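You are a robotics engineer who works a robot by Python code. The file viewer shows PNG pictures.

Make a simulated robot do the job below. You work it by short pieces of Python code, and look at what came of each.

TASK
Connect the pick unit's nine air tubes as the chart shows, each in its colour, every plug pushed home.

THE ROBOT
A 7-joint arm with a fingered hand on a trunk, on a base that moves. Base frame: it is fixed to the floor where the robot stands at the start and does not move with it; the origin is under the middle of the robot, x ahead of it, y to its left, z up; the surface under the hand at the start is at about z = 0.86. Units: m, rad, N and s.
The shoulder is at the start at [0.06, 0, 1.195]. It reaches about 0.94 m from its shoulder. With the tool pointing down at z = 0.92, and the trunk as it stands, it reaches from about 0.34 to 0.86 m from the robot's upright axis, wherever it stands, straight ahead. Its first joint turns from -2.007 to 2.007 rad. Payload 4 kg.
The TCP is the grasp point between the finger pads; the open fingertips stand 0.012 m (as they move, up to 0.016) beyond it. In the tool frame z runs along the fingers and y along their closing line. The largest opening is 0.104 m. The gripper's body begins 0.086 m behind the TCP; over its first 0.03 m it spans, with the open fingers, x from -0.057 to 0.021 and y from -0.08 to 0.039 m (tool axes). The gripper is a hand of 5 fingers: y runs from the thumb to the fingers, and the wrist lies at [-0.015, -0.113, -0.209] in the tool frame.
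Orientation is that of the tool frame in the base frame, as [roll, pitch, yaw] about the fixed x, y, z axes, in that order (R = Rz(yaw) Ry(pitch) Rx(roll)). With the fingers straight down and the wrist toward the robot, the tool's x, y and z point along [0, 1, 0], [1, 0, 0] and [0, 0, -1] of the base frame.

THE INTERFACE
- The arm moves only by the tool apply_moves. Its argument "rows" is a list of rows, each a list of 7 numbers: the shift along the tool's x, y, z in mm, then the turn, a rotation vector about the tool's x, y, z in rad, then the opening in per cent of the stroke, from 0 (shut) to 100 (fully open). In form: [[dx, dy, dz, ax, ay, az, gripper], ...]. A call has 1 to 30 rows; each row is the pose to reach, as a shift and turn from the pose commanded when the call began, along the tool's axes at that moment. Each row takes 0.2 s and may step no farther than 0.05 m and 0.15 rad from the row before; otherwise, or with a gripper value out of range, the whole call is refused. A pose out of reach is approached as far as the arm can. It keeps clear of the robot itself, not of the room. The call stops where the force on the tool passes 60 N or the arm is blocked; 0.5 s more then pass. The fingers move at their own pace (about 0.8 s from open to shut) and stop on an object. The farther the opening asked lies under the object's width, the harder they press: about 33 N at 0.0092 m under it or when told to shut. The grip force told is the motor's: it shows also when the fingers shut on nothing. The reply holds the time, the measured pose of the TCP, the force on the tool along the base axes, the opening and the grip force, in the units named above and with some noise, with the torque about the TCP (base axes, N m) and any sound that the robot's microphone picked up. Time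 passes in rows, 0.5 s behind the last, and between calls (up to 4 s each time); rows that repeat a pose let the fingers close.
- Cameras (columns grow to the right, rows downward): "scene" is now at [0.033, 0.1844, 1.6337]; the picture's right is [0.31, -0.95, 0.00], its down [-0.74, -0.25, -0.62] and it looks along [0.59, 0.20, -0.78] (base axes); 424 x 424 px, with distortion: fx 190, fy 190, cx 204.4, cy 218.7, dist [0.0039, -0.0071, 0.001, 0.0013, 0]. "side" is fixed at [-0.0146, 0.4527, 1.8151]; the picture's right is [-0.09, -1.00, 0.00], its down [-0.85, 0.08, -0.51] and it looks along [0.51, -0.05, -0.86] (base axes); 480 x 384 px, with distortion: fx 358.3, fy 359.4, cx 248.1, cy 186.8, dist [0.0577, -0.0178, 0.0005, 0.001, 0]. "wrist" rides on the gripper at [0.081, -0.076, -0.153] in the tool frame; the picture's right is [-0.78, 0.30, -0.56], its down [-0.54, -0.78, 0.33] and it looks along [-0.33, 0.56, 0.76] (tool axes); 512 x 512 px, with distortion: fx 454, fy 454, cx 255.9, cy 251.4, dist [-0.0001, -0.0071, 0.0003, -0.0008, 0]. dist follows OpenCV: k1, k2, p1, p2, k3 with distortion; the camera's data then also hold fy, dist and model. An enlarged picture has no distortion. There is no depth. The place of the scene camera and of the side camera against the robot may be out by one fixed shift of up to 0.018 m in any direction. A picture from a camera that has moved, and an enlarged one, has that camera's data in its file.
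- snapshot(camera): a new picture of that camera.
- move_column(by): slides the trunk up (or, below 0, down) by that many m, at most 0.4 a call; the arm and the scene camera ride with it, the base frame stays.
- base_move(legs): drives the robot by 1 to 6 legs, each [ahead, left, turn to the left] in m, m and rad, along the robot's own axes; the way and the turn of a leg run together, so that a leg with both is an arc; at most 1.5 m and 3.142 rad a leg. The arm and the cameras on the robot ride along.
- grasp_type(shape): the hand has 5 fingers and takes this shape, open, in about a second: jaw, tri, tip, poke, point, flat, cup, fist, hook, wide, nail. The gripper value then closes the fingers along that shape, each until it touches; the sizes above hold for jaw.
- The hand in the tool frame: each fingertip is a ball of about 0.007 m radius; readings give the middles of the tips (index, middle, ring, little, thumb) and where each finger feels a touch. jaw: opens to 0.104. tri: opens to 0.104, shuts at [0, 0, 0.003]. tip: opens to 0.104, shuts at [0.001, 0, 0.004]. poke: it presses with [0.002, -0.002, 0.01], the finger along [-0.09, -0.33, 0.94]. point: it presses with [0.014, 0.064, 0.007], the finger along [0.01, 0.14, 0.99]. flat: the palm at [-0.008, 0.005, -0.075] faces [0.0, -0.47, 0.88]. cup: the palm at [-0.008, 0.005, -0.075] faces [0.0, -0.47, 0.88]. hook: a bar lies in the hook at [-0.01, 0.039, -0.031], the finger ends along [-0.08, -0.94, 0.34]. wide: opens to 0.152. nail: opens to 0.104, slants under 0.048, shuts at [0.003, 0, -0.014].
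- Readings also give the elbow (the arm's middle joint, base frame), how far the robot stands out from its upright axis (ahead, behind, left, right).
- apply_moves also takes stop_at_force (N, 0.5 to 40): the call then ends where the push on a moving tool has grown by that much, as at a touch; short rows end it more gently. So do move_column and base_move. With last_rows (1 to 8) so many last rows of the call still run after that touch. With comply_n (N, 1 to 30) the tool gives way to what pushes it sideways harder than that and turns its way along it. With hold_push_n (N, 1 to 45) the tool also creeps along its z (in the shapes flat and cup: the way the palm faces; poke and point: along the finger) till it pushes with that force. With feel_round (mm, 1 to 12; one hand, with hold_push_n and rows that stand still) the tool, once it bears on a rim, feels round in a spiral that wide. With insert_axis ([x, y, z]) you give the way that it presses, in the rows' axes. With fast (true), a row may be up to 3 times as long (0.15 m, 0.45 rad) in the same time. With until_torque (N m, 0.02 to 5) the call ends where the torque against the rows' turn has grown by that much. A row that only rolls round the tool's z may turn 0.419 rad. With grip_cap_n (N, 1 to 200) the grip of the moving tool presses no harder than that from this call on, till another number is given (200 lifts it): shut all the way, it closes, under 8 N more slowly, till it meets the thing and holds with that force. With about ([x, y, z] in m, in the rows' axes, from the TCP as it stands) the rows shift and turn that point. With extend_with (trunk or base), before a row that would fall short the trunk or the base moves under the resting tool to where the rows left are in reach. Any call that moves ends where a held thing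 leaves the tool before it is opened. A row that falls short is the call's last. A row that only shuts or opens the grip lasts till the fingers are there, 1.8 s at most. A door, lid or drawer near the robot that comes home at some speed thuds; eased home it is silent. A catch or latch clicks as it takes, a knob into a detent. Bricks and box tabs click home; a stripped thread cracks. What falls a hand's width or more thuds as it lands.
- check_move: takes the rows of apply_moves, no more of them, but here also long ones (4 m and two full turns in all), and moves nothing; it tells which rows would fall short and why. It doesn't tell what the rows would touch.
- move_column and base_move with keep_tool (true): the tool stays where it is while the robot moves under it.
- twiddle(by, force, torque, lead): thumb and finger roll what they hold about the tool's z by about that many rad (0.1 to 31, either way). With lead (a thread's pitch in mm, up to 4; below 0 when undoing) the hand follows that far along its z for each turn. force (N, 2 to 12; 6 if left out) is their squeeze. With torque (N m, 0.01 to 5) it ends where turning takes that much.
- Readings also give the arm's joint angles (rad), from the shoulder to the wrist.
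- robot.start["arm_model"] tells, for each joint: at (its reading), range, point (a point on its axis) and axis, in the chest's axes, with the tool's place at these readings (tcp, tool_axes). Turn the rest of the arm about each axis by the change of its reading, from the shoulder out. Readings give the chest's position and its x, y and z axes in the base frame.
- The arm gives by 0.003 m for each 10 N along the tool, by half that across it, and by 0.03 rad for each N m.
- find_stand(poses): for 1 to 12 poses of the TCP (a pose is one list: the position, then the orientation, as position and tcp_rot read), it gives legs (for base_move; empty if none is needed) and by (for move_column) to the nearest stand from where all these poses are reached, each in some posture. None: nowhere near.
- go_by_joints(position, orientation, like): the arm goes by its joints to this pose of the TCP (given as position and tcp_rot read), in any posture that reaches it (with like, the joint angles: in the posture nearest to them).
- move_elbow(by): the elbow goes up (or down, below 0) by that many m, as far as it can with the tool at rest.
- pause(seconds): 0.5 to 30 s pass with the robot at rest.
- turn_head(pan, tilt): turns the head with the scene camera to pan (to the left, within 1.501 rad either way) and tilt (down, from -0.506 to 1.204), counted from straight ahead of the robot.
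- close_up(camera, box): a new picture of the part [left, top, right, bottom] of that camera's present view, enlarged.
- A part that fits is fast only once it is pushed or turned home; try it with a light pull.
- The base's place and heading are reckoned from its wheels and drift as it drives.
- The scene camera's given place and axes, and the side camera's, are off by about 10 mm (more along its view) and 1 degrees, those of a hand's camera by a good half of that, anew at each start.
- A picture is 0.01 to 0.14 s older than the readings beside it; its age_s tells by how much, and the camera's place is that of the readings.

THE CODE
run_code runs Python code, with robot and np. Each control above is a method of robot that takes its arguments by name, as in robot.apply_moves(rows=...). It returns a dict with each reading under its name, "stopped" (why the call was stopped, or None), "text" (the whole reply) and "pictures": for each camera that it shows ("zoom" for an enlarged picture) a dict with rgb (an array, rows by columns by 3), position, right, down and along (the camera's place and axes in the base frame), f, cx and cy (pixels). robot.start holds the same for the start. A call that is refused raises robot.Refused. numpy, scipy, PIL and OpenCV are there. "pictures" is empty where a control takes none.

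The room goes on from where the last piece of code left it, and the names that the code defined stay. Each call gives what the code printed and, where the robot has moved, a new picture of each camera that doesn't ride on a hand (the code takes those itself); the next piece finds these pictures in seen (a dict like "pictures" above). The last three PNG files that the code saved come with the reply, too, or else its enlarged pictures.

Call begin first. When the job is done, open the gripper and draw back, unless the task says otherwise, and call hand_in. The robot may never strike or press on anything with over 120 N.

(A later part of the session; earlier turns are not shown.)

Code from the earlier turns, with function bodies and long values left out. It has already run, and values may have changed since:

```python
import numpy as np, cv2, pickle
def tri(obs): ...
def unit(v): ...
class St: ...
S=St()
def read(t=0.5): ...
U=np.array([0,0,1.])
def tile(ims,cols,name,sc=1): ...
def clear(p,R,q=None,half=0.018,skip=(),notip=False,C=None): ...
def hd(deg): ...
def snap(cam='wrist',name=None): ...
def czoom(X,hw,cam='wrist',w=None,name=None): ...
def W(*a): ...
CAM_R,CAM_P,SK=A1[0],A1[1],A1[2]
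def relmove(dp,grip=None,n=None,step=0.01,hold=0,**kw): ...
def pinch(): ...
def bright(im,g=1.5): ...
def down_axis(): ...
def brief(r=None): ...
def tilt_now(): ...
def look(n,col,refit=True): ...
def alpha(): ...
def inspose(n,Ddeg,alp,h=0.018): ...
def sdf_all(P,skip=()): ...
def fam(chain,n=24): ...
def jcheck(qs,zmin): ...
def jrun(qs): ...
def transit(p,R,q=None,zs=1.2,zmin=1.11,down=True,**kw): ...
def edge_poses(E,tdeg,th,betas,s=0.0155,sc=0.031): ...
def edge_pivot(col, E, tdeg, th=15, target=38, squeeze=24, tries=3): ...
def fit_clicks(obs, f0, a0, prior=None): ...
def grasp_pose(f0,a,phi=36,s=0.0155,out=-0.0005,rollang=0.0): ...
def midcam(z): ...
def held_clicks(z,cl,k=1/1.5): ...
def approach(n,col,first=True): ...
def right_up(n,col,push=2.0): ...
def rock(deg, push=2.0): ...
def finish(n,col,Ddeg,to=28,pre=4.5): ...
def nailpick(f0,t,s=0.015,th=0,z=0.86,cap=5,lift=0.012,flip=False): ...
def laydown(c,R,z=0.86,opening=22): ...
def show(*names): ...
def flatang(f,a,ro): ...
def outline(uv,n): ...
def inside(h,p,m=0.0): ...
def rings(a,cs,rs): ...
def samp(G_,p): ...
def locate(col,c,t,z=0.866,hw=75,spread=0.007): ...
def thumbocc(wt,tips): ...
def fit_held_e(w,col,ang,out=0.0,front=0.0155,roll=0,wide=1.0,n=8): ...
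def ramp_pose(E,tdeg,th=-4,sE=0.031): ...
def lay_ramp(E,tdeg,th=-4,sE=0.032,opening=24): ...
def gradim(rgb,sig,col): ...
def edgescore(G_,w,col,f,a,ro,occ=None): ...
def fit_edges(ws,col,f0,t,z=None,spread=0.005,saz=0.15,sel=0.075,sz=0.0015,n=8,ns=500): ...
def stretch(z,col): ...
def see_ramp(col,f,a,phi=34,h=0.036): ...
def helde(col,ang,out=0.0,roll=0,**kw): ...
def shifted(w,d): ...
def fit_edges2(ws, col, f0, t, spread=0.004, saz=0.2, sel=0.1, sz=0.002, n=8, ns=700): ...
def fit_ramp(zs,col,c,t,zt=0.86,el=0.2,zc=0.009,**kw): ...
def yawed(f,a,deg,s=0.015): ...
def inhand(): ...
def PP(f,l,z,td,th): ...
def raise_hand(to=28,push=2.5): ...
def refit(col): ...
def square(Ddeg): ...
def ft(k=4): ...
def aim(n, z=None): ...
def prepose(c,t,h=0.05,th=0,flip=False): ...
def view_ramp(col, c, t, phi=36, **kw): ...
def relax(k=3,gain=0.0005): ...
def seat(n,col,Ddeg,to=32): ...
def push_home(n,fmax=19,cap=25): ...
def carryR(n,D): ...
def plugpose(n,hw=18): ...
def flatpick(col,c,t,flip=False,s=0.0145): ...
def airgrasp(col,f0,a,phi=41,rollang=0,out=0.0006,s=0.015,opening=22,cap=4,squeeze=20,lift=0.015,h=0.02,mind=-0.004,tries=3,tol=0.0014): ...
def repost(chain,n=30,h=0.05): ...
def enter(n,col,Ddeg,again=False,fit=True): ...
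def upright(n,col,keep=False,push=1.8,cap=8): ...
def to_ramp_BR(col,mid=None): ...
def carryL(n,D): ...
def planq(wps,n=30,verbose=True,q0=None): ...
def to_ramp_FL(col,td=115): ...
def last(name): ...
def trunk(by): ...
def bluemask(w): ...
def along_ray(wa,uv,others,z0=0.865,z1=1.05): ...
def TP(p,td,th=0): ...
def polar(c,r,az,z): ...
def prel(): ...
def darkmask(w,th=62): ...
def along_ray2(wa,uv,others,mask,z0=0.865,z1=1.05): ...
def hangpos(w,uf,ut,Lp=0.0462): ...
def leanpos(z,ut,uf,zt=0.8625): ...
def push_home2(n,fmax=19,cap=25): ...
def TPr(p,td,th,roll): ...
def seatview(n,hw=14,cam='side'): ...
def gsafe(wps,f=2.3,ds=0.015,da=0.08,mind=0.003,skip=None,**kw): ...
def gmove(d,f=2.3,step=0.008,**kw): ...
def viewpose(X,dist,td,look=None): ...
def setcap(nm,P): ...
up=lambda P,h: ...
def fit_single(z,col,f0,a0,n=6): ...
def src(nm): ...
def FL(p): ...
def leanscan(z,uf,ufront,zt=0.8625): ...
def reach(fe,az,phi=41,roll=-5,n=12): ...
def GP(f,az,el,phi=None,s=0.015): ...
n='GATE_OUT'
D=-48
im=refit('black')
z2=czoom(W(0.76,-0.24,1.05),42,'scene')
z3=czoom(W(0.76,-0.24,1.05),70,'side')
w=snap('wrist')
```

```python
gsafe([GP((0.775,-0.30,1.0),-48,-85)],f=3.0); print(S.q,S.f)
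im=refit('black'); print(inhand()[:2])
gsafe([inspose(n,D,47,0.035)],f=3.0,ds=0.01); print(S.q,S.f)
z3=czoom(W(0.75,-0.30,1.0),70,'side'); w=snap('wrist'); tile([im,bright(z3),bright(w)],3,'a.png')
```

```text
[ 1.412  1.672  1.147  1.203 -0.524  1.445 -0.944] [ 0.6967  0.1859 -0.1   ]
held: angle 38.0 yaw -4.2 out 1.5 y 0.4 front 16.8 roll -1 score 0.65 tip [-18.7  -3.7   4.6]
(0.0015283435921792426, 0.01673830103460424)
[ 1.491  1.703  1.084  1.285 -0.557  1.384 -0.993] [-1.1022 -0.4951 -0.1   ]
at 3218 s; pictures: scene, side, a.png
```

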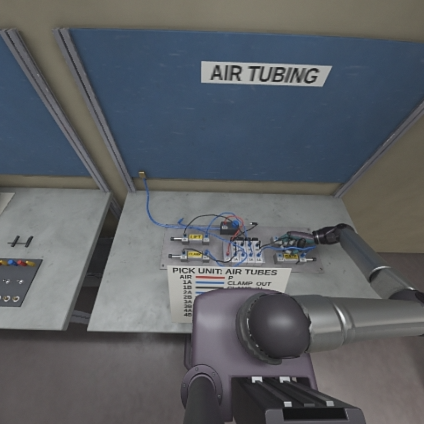

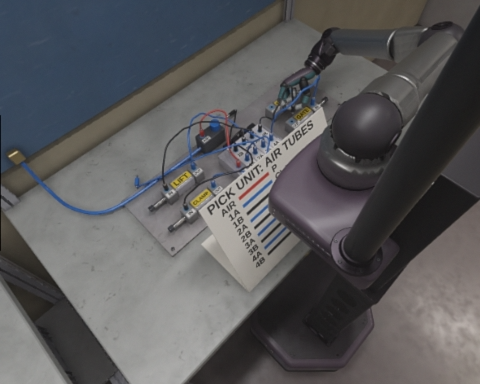

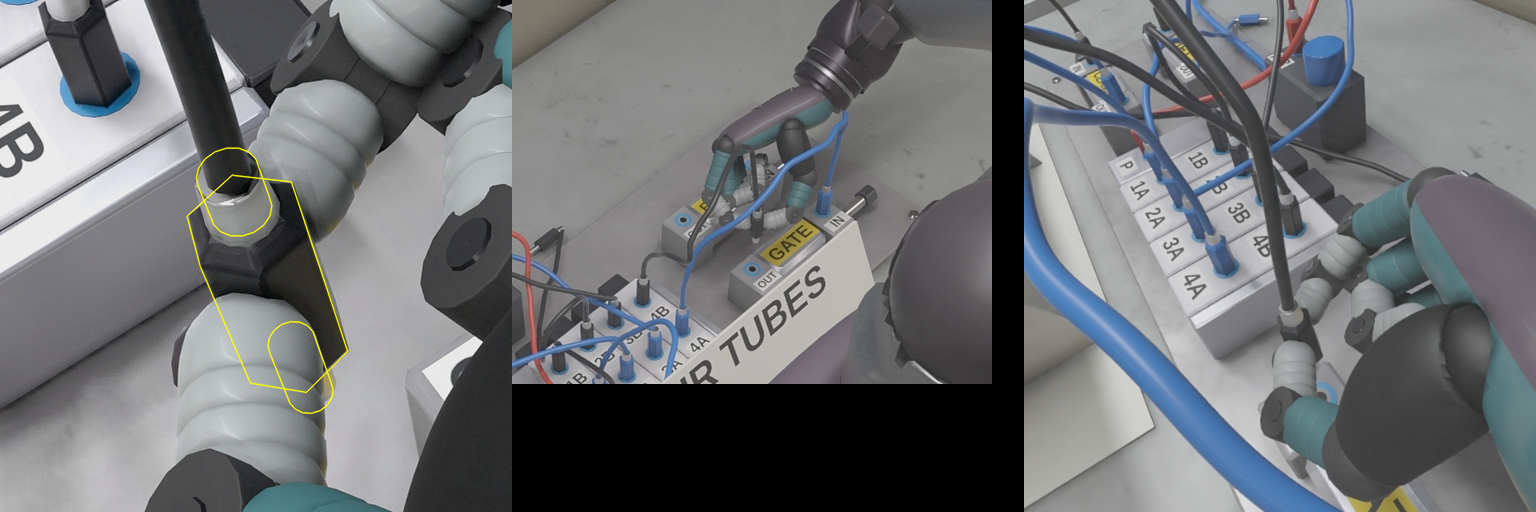

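```python
src('square'); src('approach'); src('look'); src('aim')
gsafe([inspose(n,D,47,0.018)],f=2.5,ds=0.006); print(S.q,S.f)
im=refit('black'); print(inhand()[:2]); w=snap('wrist'); tile([im,bright(w)],2,'a.png')
```

```text
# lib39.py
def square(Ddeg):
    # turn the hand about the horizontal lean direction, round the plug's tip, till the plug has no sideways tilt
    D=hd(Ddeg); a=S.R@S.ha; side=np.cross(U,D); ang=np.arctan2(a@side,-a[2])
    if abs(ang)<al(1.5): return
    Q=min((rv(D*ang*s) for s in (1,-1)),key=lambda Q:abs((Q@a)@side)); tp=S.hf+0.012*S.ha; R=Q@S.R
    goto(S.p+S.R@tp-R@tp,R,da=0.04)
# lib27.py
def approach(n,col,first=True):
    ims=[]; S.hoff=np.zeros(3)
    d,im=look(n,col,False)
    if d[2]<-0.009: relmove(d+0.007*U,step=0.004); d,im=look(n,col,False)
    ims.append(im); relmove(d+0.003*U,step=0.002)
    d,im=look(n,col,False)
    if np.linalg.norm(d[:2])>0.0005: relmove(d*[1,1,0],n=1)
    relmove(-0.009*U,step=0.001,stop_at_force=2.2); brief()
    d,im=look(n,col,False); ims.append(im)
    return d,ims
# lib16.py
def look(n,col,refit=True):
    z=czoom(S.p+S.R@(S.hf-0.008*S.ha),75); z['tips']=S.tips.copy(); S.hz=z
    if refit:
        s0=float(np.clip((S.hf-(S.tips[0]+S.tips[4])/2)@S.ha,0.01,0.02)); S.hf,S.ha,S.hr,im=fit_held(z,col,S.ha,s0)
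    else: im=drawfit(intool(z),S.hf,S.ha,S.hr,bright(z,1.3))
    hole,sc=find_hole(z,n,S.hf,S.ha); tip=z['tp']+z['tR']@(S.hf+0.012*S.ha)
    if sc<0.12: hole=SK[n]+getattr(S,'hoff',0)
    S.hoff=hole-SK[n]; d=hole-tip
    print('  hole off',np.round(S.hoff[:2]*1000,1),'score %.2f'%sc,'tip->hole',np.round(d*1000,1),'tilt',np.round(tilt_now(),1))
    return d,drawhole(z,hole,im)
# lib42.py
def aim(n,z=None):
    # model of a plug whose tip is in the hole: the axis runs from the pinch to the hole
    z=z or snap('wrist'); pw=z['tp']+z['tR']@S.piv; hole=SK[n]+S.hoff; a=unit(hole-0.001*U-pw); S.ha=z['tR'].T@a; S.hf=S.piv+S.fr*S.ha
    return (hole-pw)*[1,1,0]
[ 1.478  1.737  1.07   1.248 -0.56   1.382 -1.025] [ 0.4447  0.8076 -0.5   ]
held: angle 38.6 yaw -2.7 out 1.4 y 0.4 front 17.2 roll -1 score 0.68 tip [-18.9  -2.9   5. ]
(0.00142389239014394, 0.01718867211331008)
at 3220 s; pictures: scene, side, a.png
```

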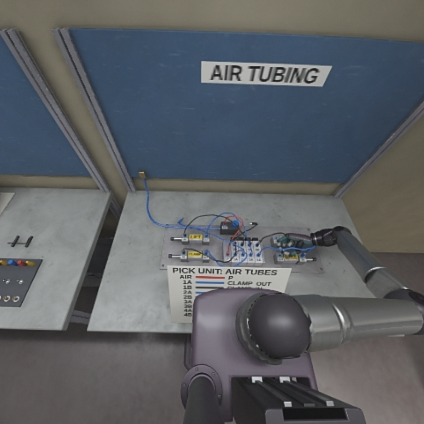

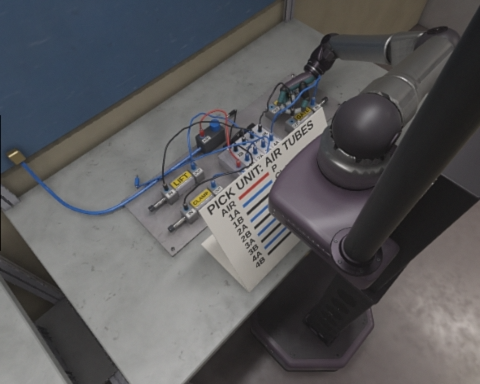

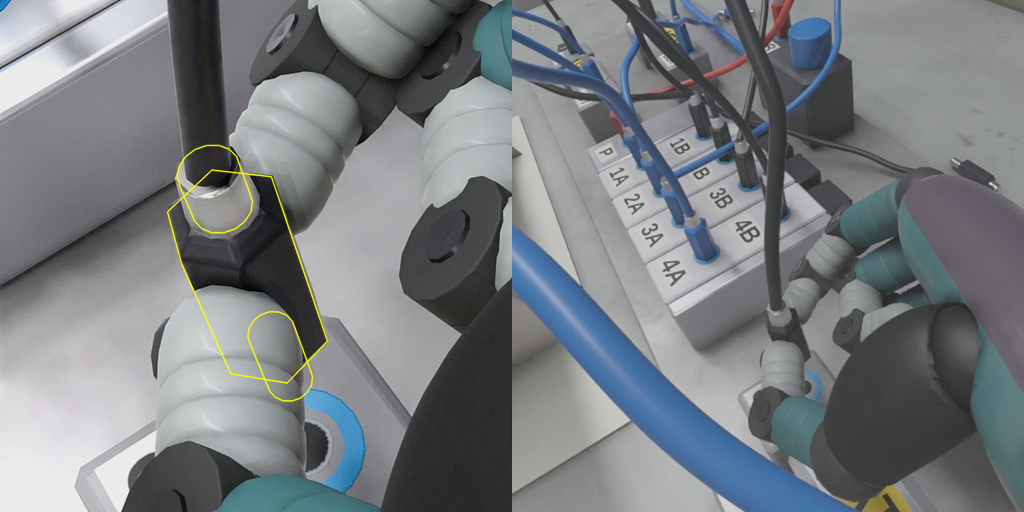

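```python
ok,ims=enter(n,'black',D,fit=False); print(ok,S.f); z3=czoom(SK[n]+0.02*U,18,'side'); tile(ims+[bright(z3)],3,'a.png')
```

```text
hole off [-0.1  0.8] score 0.44 tip->hole [ -1.4  -0.9 -19.3] tilt [ 2.9 -3.1]
  hole off [-0.8 -1. ] score 0.40 tip->hole [-0.7  0.5 -5.6] tilt [ 2.9 -3. ]
  hole off [0.1 0.1] score 0.44 tip->hole [-0.4 -0.9 -3.4] tilt [ 2.9 -3. ]
STOPPED stopped in row 8: touch
t 3226.2 p [ 0.729  -0.2858  0.93  ] F [0.2 0.1 0.4] w 0.005 gf 19.7 tips [2.9, 8.4, -13.1, 3.7, -14.3, -13.2] i[1, 5, -10] t[0, -8, -11]
  hole off [ 0.8 -0.4] score 0.36 tip->hole [0.8 1.1 1.2] tilt [ 2.9 -3.1]
  hole off [ 0.8 -0.4] score 0.35 tip->hole [0.8 1.1 1.2] tilt [ 2.9 -3.1]
entered
True [0.2072 0.084  0.4   ]
at 3226 s; pictures: scene, side, a.png
```

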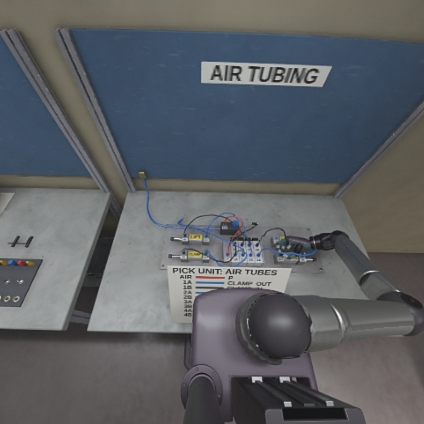

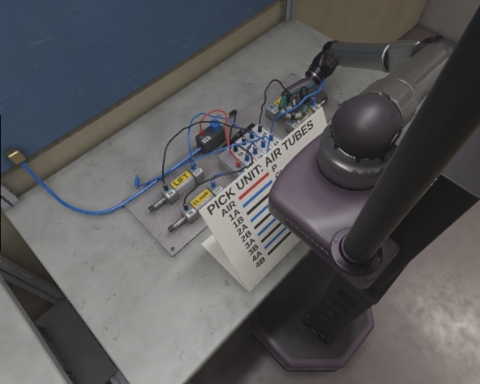

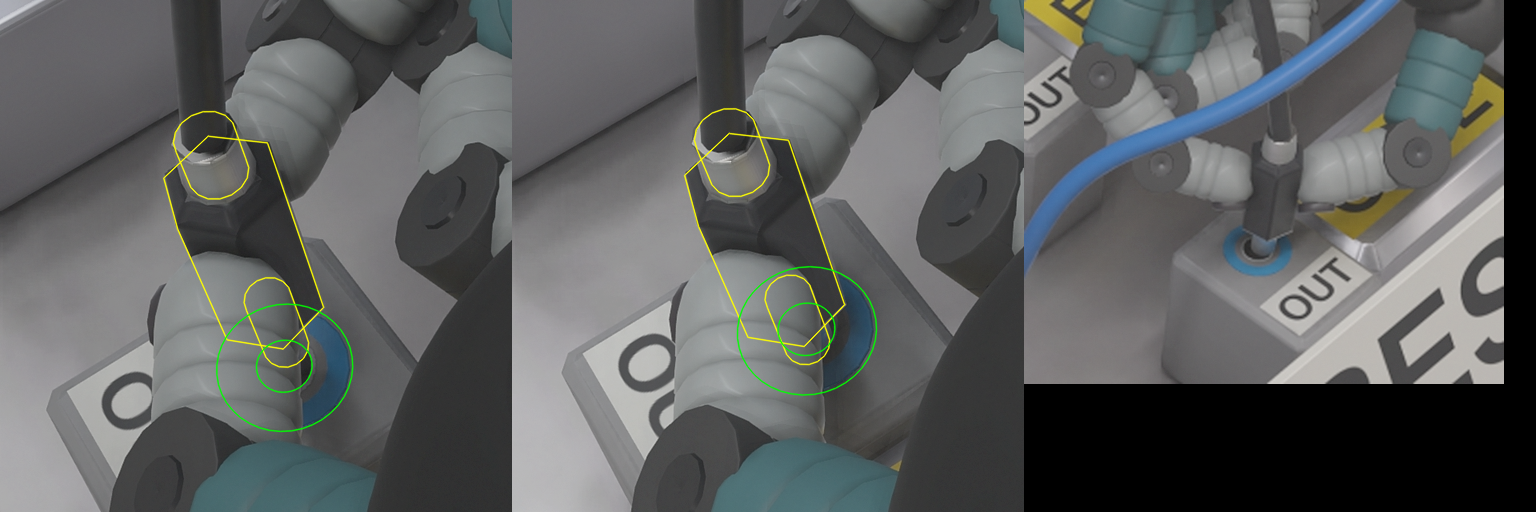

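```python
za=czoom(SK[n]+0.008*U,7,'side'); zb=czoom(SK[n]+0.008*U,7,'scene'); tile([bright(za),bright(zb)],2,'a.png'); print(za['f'],np.linalg.norm(za['position']-SK[n])/za['f']*1000,'mm/px', np.linalg.norm(zb['position']-SK[n])/zb['f']*1000)
```

```text
5667.5 0.2124476510936192 mm/px 0.3512689879388588
at 3226 s; pictures: a.png
```

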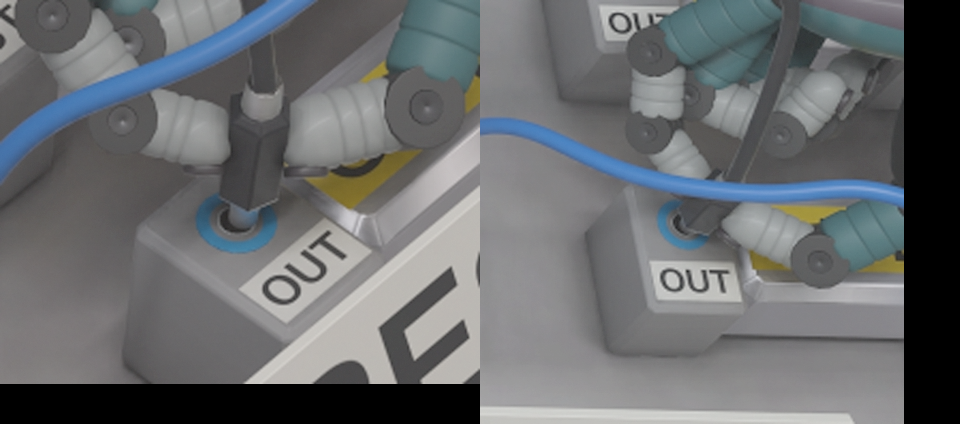

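```python
relmove(0.001*U,n=1); relmove(W(0.001,0.0011,0),n=1,hold=1); relmove(-0.007*U,step=0.0007,stop_at_force=2.0); brief(); d,im=look(n,'black',False)
za=czoom(SK[n]+0.008*U,7,'side'); tile([im,bright(za)],2,'a.png')
```

```text
STOPPED stopped in row 5: touch
t 3228.7 p [ 0.729  -0.2847  0.9304] F [0.5 0.5 0.8] w 0.0051 gf 19.9 tips [2.9, 8.4, -13.1, 1.9, -14.8, -15.8] i[-1, 4, -8] t[-1, -8, -10]
  hole off [-1.6 -0.4] score 0.30 tip->hole [-0.6 -0.1  1.6] tilt [ 3. -3.]
at 3229 s; pictures: scene, side, a.png
```

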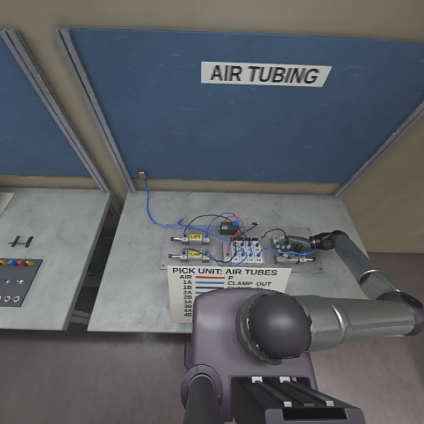

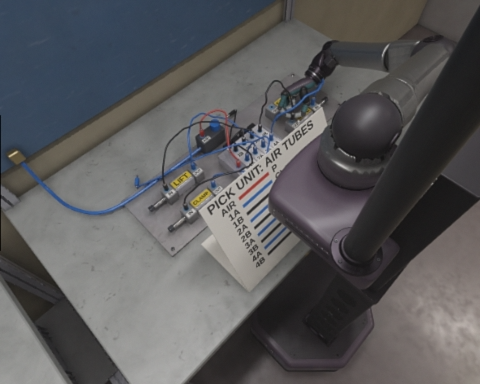

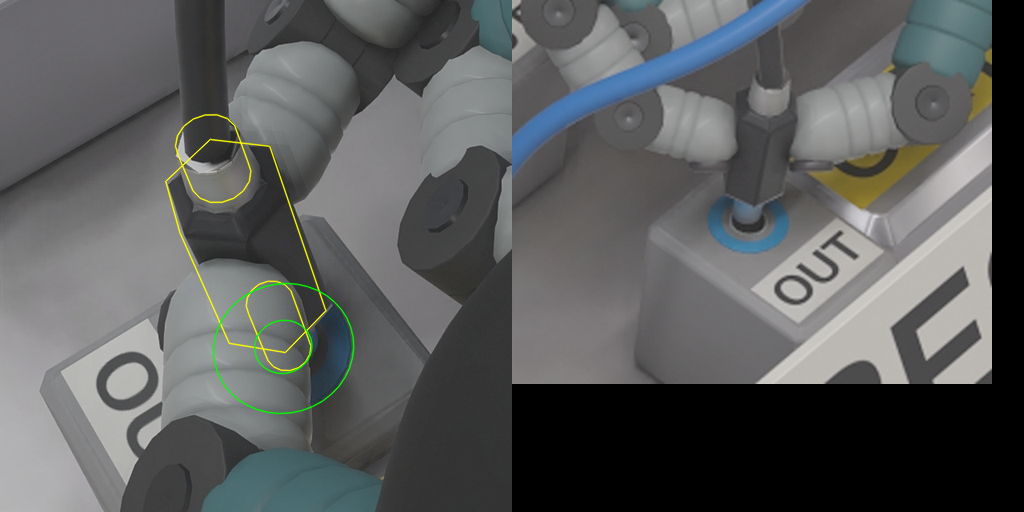

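```python
relmove(0.001*U,n=1); relmove(-0.0014*hd(-45),n=1,hold=1); relmove(-0.007*U,step=0.0007,stop_at_force=2.0); brief(); im0=refit('black'); d,im=look(n,'black',False)
za=czoom(SK[n]+0.008*U,7,'side'); tile([im,bright(za)],2,'a.png')
```

```text
STOPPED stopped in row 8: touch
t 3232.1 p [ 0.7306 -0.2836  0.9271] F [ 1.  -0.1 -0.7] w 0.0051 gf 19.6 tips [2.9, 8.4, -13.1, 2.2, -13.8, -15.5] i[1, 4, -9] t[-1, -8, -9]
held: angle 39.5 yaw -3.6 out 1.4 y 0.5 front 16.5 roll 2 score 0.65 tip [-18.1  -3.3   4.9]
  hole off [-0.   0.6] score 0.37 tip->hole [-0.  -1.   3.1] tilt [ 1.6 -3.1]
at 3232 s; pictures: scene, side, a.png
```

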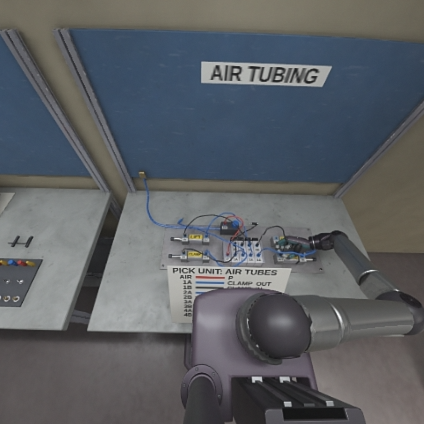

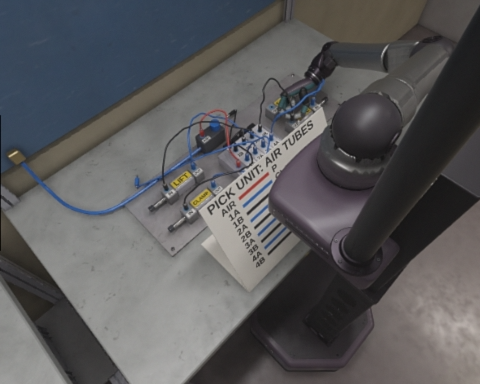

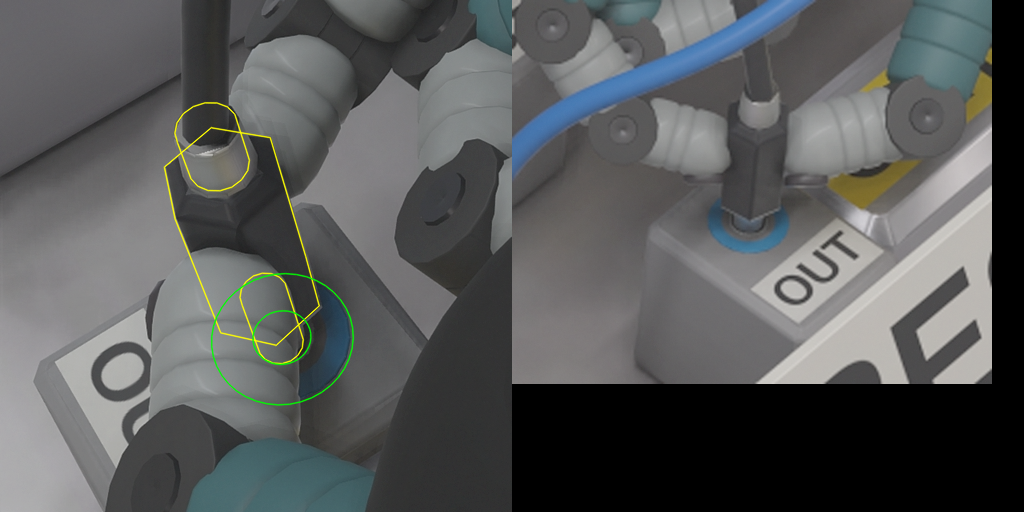

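```python
ok,ims=upright(n,'black'); print(ok); prel(); za=czoom(SK[n]+0.008*U,9,'side'); tile(ims+[bright(za)],2,'a.png'); print(alpha())
print([(round(d,4),a,b) for d,a,b in clear(S.p,S.R,S.q,0.012,('plugGATE_OUT','GATE_OUT'),False)[:5]])
```

```text
STOPPED stopped in row 6: touch
t 3236.5 p [ 0.7317 -0.2872  0.9259] F [0.3 0.7 0.9] w 0.0065 gf 8.3 tips [3.4, 8.9, -14.0, 3.3, -13.4, -14.9] i[2, 5, -12] t[1, -8, -16]
  hole off [-0.   0.3] score 0.05 tip->hole [-0.2 -0.1  4.3] tilt [2.9 1.4]
True
pinch rel [ 1.1 -1.7 24.3] alongD 2.0 alongY -0.3
46.98253920072751
[(-0.0113, 'b4A', 'flange'), (0.007, 'plugGATE_IN', 'flange'), (0.0081, 'EJECT', 'knuckle'), (0.0089, 'EJECT_OUT', 'knuckle'), (0.0141, 'carriage', 'upper')]
at 3236 s; pictures: scene, side, a.png
```

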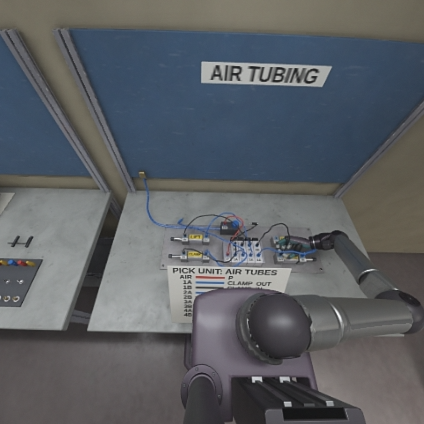

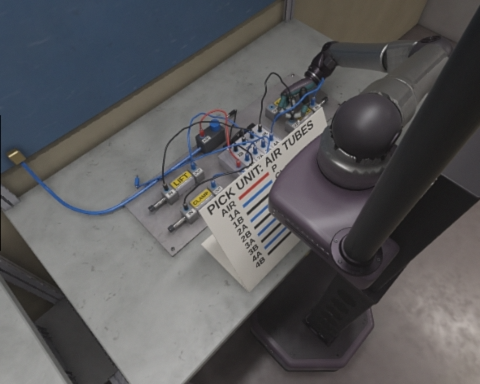

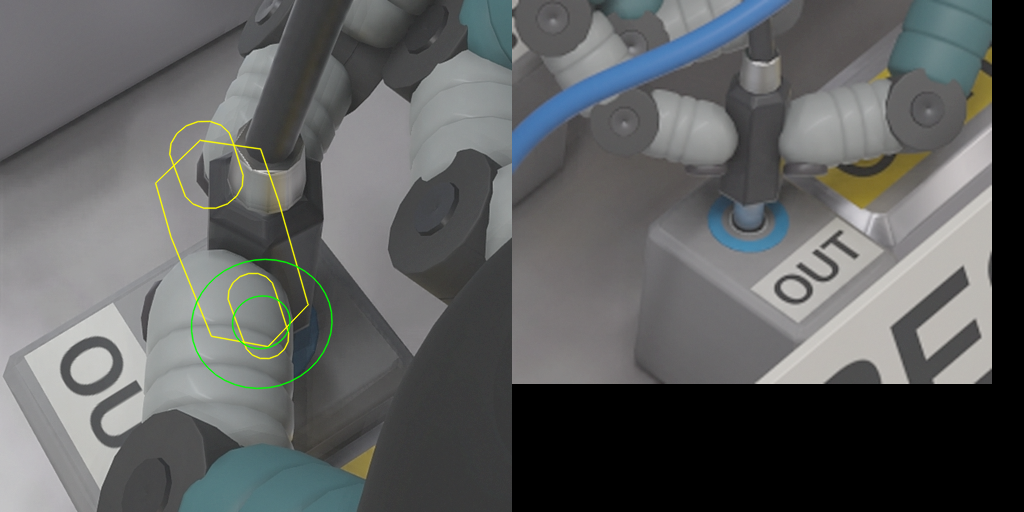

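```python
src('fit_held_e')
hf0,ha0=S.hf.copy(),S.ha.copy()
z=czoom(pinch(),75); 
a0=unit(-U-0.25*hd(D)); r=fit_single(z,'black',SK[n]+0.001*U-0.011*a0,a0)
im=helde('black',25,out=-0.001,wide=1.6,front=0.015); print(inhand()[:2],tilt_now())
tile([r[-1],im],2,'a.png')
```

```text
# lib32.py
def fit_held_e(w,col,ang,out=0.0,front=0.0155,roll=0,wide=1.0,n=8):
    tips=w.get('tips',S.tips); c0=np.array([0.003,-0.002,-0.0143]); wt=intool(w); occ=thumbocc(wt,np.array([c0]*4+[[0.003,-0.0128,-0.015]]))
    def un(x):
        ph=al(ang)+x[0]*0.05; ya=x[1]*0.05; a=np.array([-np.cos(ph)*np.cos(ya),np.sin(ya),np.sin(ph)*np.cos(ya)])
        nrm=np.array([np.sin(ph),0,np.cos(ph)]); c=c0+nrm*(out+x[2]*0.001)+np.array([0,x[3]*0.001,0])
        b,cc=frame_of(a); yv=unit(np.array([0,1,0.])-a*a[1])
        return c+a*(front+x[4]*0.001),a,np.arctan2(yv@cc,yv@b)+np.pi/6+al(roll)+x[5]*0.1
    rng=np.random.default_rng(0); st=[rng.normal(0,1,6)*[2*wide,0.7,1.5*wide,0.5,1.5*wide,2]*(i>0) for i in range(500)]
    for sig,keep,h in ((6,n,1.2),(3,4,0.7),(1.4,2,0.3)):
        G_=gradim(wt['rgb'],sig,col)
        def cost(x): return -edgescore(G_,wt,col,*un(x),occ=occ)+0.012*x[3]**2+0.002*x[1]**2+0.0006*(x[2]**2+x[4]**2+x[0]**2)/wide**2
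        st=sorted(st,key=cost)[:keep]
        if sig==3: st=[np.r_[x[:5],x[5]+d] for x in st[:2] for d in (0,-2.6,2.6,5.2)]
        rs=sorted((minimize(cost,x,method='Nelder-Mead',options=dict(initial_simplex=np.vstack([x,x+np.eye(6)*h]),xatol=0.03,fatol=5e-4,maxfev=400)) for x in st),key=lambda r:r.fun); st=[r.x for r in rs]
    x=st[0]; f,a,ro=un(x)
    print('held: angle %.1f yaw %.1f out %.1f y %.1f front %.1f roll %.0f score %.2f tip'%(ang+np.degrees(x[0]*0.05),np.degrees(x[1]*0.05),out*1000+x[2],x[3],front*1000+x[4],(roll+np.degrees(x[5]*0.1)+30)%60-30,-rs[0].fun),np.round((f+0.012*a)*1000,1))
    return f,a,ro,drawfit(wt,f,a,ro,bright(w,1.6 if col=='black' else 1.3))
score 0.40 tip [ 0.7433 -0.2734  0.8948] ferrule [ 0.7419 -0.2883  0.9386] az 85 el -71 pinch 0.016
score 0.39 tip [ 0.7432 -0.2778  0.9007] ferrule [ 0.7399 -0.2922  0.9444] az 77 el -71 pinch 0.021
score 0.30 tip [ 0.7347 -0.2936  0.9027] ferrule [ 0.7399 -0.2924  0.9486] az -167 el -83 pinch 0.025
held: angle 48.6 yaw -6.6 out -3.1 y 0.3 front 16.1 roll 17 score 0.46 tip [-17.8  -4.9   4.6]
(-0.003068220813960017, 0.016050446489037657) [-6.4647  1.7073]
at 3236 s; pictures: a.png
```

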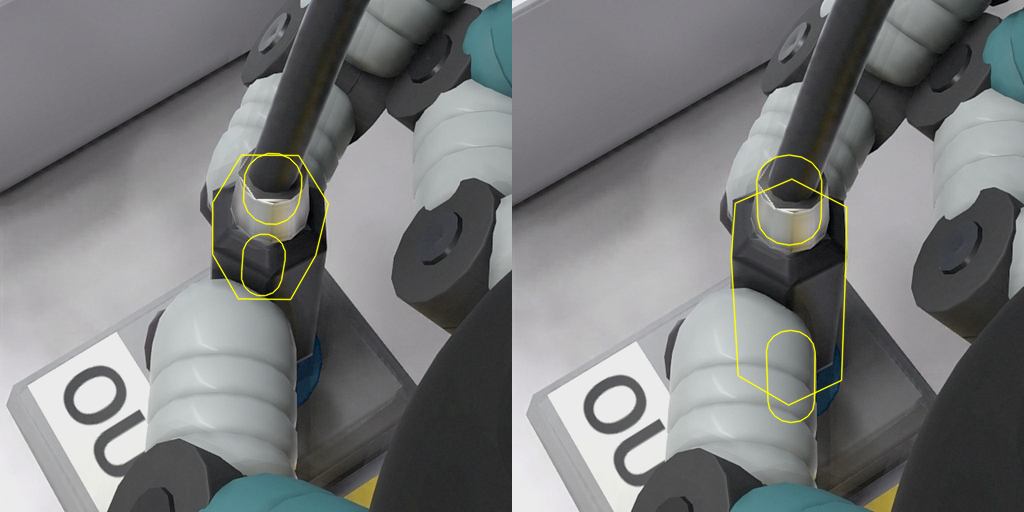

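```python
relmove(-0.0028*hd(D),step=0.0007,hold=2,hold_push_n=1.5,insert_axis=down_axis()); brief(); prel()
im=helde('black',45,out=-0.003,wide=1.2,front=0.016); print(inhand()[:2],tilt_now())
za=czoom(SK[n]+0.012*U,9,'side'); zb=czoom(SK[n]+0.012*U,7,'scene'); tile([im,bright(za),bright(zb)],3,'a.png')
```

```text
t 3238.3 p [ 0.7285 -0.2853  0.9259] F [ 0.6 -0.5  2. ] w 0.0069 gf 8.0 tips [3.4, 8.9, -14.0, 3.3, -13.4, -14.9] i[3, 5, -16] t[2, -8, -16]
pinch rel [-2.   0.2 24.3] alongD -1.5 alongY -1.4
held: angle 47.5 yaw -3.4 out -2.6 y -0.2 front 13.9 roll 10 score 0.59 tip [-16.4  -3.7   3. ]
(-0.0026261297921803886, 0.013954136884623096) [-3.3792  3.0302]
at 3238 s; pictures: scene, side, a.png
```

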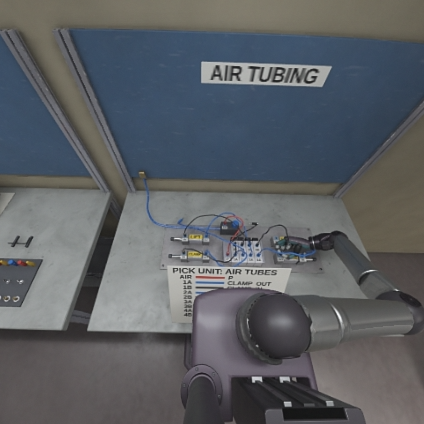

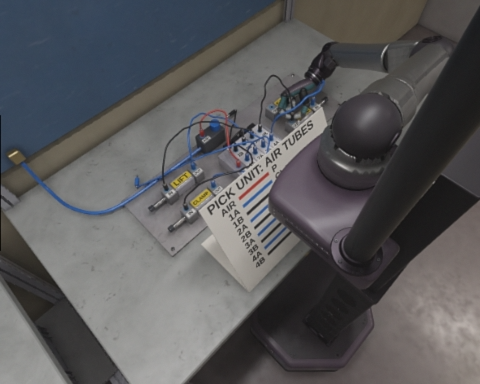

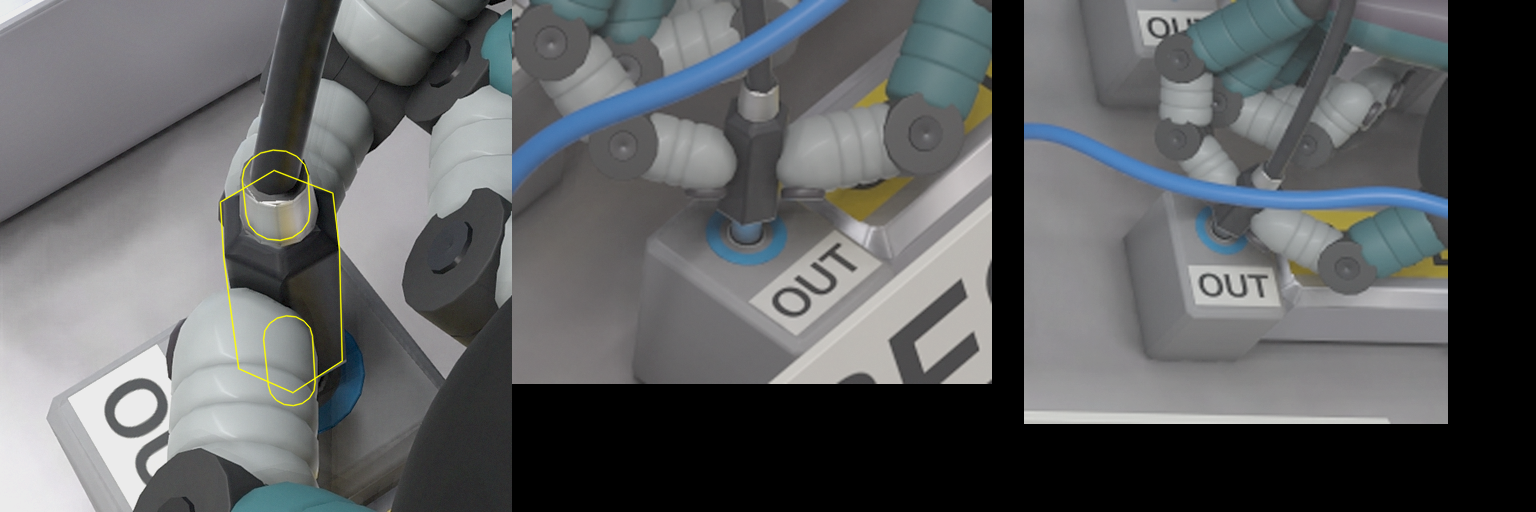

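```python
relmove(-0.0015*hd(D)+0.0005*hd(D+90),step=0.0005,hold=3,hold_push_n=2.0,insert_axis=down_axis()); brief(); prel()
im=helde('black',45,out=-0.003,wide=1.0,front=0.014); print(inhand()[:2],tilt_now())
za=czoom(SK[n]+0.012*U,9,'side'); zb=czoom(SK[n]+0.012*U,7,'scene'); tile([im,bright(za),bright(zb)],3,'a.png')
```

```text
t 3240.4 p [ 0.7281 -0.2818  0.9256] F [-0.1 -0.2  1.4] w 0.0035 gf 3.8 tips [4.4, 5.9, -14.4, 2.6, -11.6, -15.4] i[1, 2, -16] t[0, -6, -16]
pinch rel [-2.7  3.1 24.4] alongD -4.1 alongY 0.1
held: angle 41.8 yaw 0.2 out -2.2 y -0.2 front 15.5 roll 8 score 0.29 tip [-19.   -2.1   2.4]
(-0.0022359275431177023, 0.015536807256690488) [3.0881 1.2678]
at 3242 s; pictures: scene, side, a.png
```

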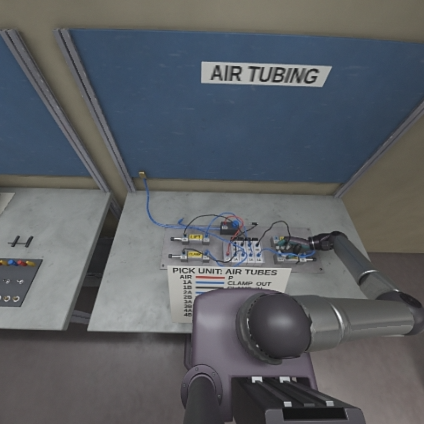

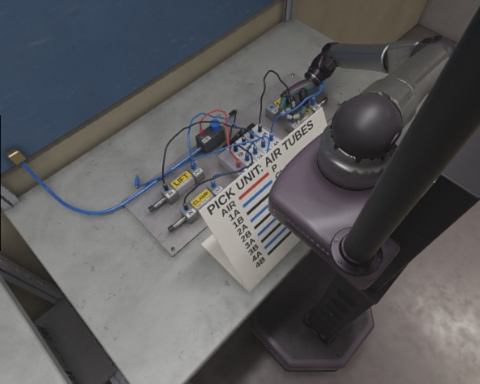

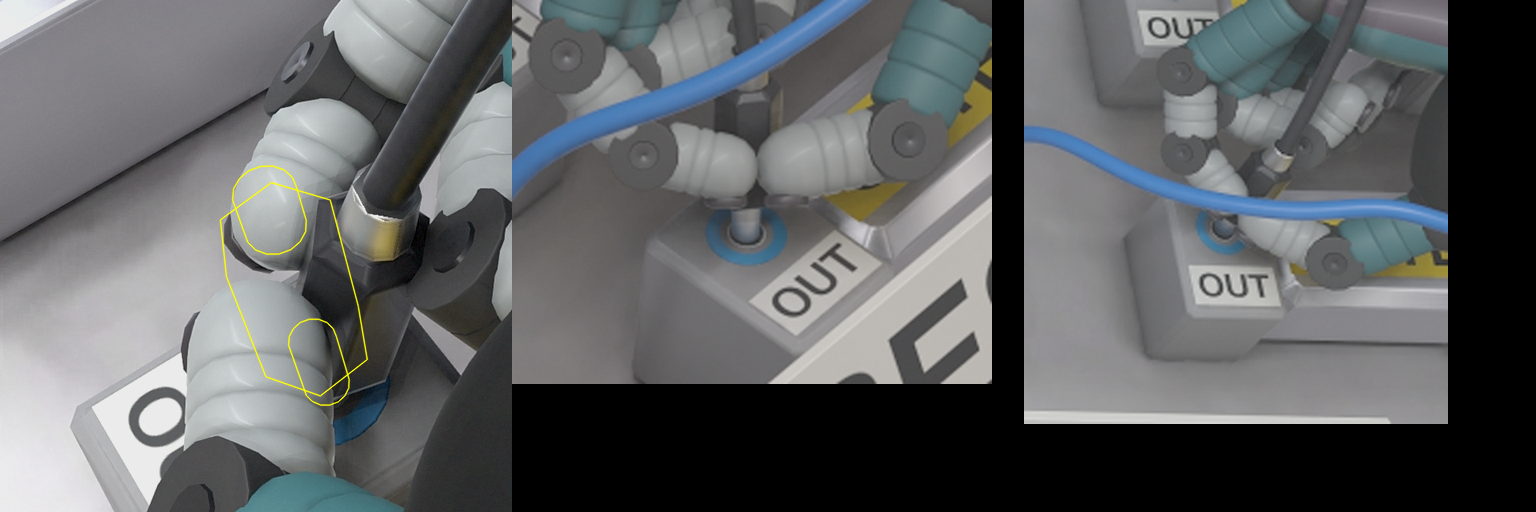

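```python
read(); print(S.w,S.f); print(np.round(S.tips*1000,1)); print(np.round((S.p+S.tips@S.R.T-SK[n])@np.array([hd(D),hd(D+90),U]).T*1000,1))
z=czoom(pinch()+0.006*hd(D),85); zs_=czoom(SK[n]+0.02*U,12,'side'); zc_=czoom(SK[n]+0.02*U,9,'scene')
def ringfix(zz):
    return zz
tile([stretch(z,'black'),bright(zs_),bright(zc_)],3,'a.png'); print(robot.pause(seconds=0.5)['text'])
```

```text
0.0 [-1.1776  0.3574  1.06  ]
[[  5.6   4.1 -13.6]
 [ -8.   -2.3 -58.1]
 [-25.2  -4.7 -65.1]
 [-36.2  -5.4 -70.1]
 [  3.4 -10.2 -14.8]]
[[-6.8  6.8 25.5]
 [35.  -0.7 45.5]
 [51.8 -2.8 37.5]
 [63.  -3.3 32.8]
 [-4.5 -7.5 24. ]]
time_s: 3242.6
position: [0.7324, 0.2695, 0.9257]
tcp_rot: [3.07, -0.822, 3.076]
force: [-1.0, -0.3, 0.6]
mean force: [-0.67, -0.25, 0.56]
wrist_torque: [-0.03, 0.03, 0.03]
gripper_width: 0.0
grip_force: 5.5
shape: nail
fingertips: [[0.0056, 0.0041, -0.0136], [-0.008, -0.0023, -0.0581], [-0.0252, -0.0047, -0.0651], [-0.0362, -0.0054, -0.0701], [0.0034, -0.0102, -0.0148]]
touch: [[0.0008, 0.0026, -0.016], [-0.0038, 0.0046, -0.0328], -, -, [-0.0002, -0.005, -0.016]]
joint angles: [1.478, 1.801, 1.061, 1.194, -0.567, 1.389, -1.089]
elbow: [0.6213, -0.0156, 1.2338]
trunk travel left (down, up): [-0.896, 0.094]
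robot x, y, heading: [0.3294, 0.1802, 0.722]
stands out: [0.45, 0.276, 0.276, 0.465]
chest position: [0.3297, 0.1802, 1.3163]
chest axes: [[0.7502, 0.6612, -0.0006], [-0.6612, 0.7502, 0.001], [0.0012, -0.0004, 1.0]]
head pan, tilt: [0.0, 1.0]
at 3243 s; pictures: scene, side, a.png
```

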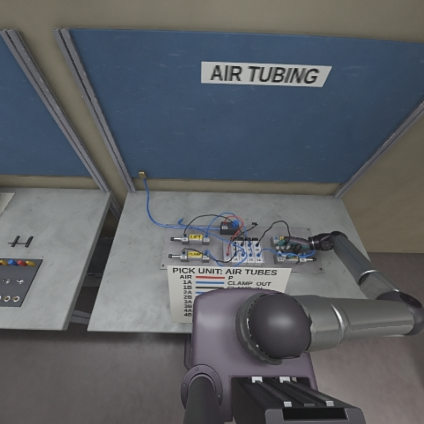

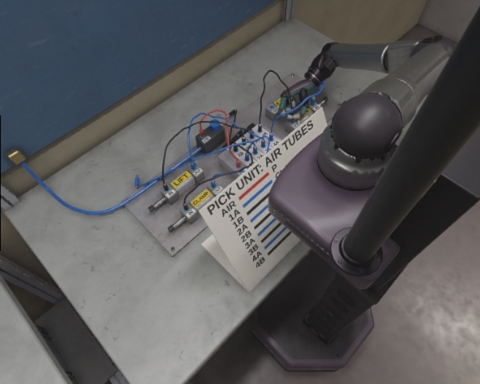

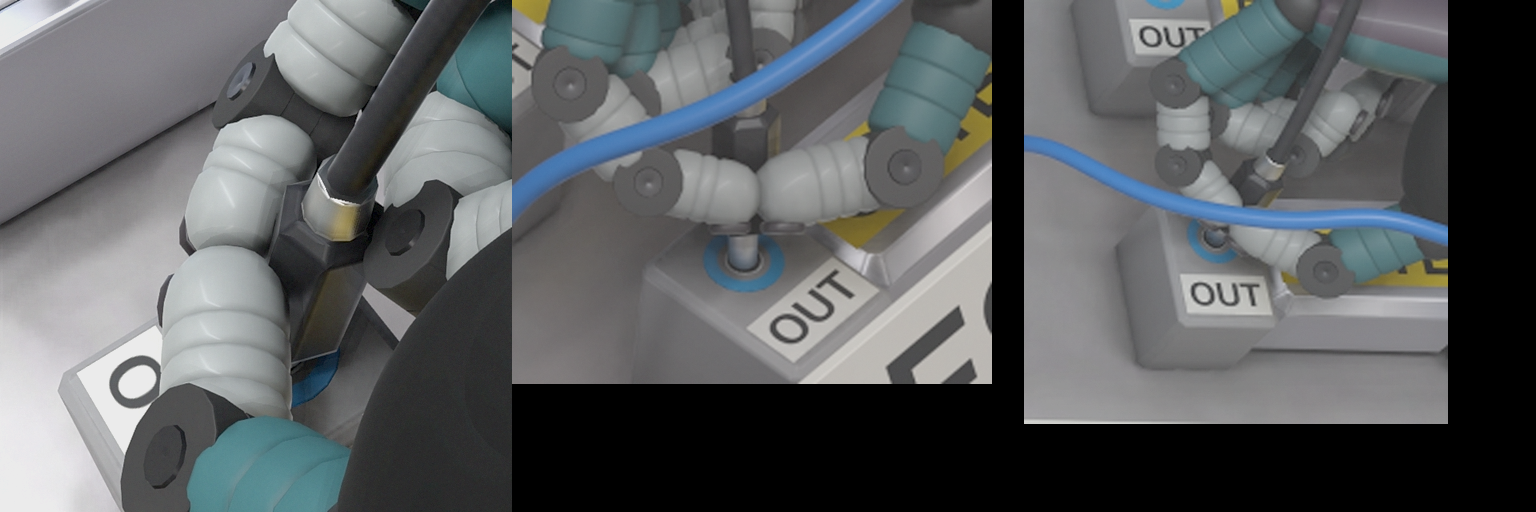

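```python
def touches():
    t=robot.pause(seconds=0.5)['text']; return [l for l in t.split('\n') if l.startswith(('touch','mean force','gripper_width'))]
def trio(hw=85):
    z=czoom(SK[n]+0.024*U,hw); zs_=czoom(SK[n]+0.02*U,12,'side'); zc_=czoom(SK[n]+0.02*U,9,'scene')
    tile([stretch(z,'black' if n!='EJECT_OUT' else 'blue'),bright(zs_),bright(zc_)],3,'a.png'); return z,zs_,zc_
relmove(0*U,grip=18,n=1,hold=2); print(touches()); z,zs_,zc_=trio()
```

```text
['mean force: [0.54, 0.03, 0.33]', 'gripper_width: 0.019', 'touch: [-, [-0.0033, 0.0126, -0.0269], -, -, -]']
at 3245 s; pictures: scene, side, a.png
```

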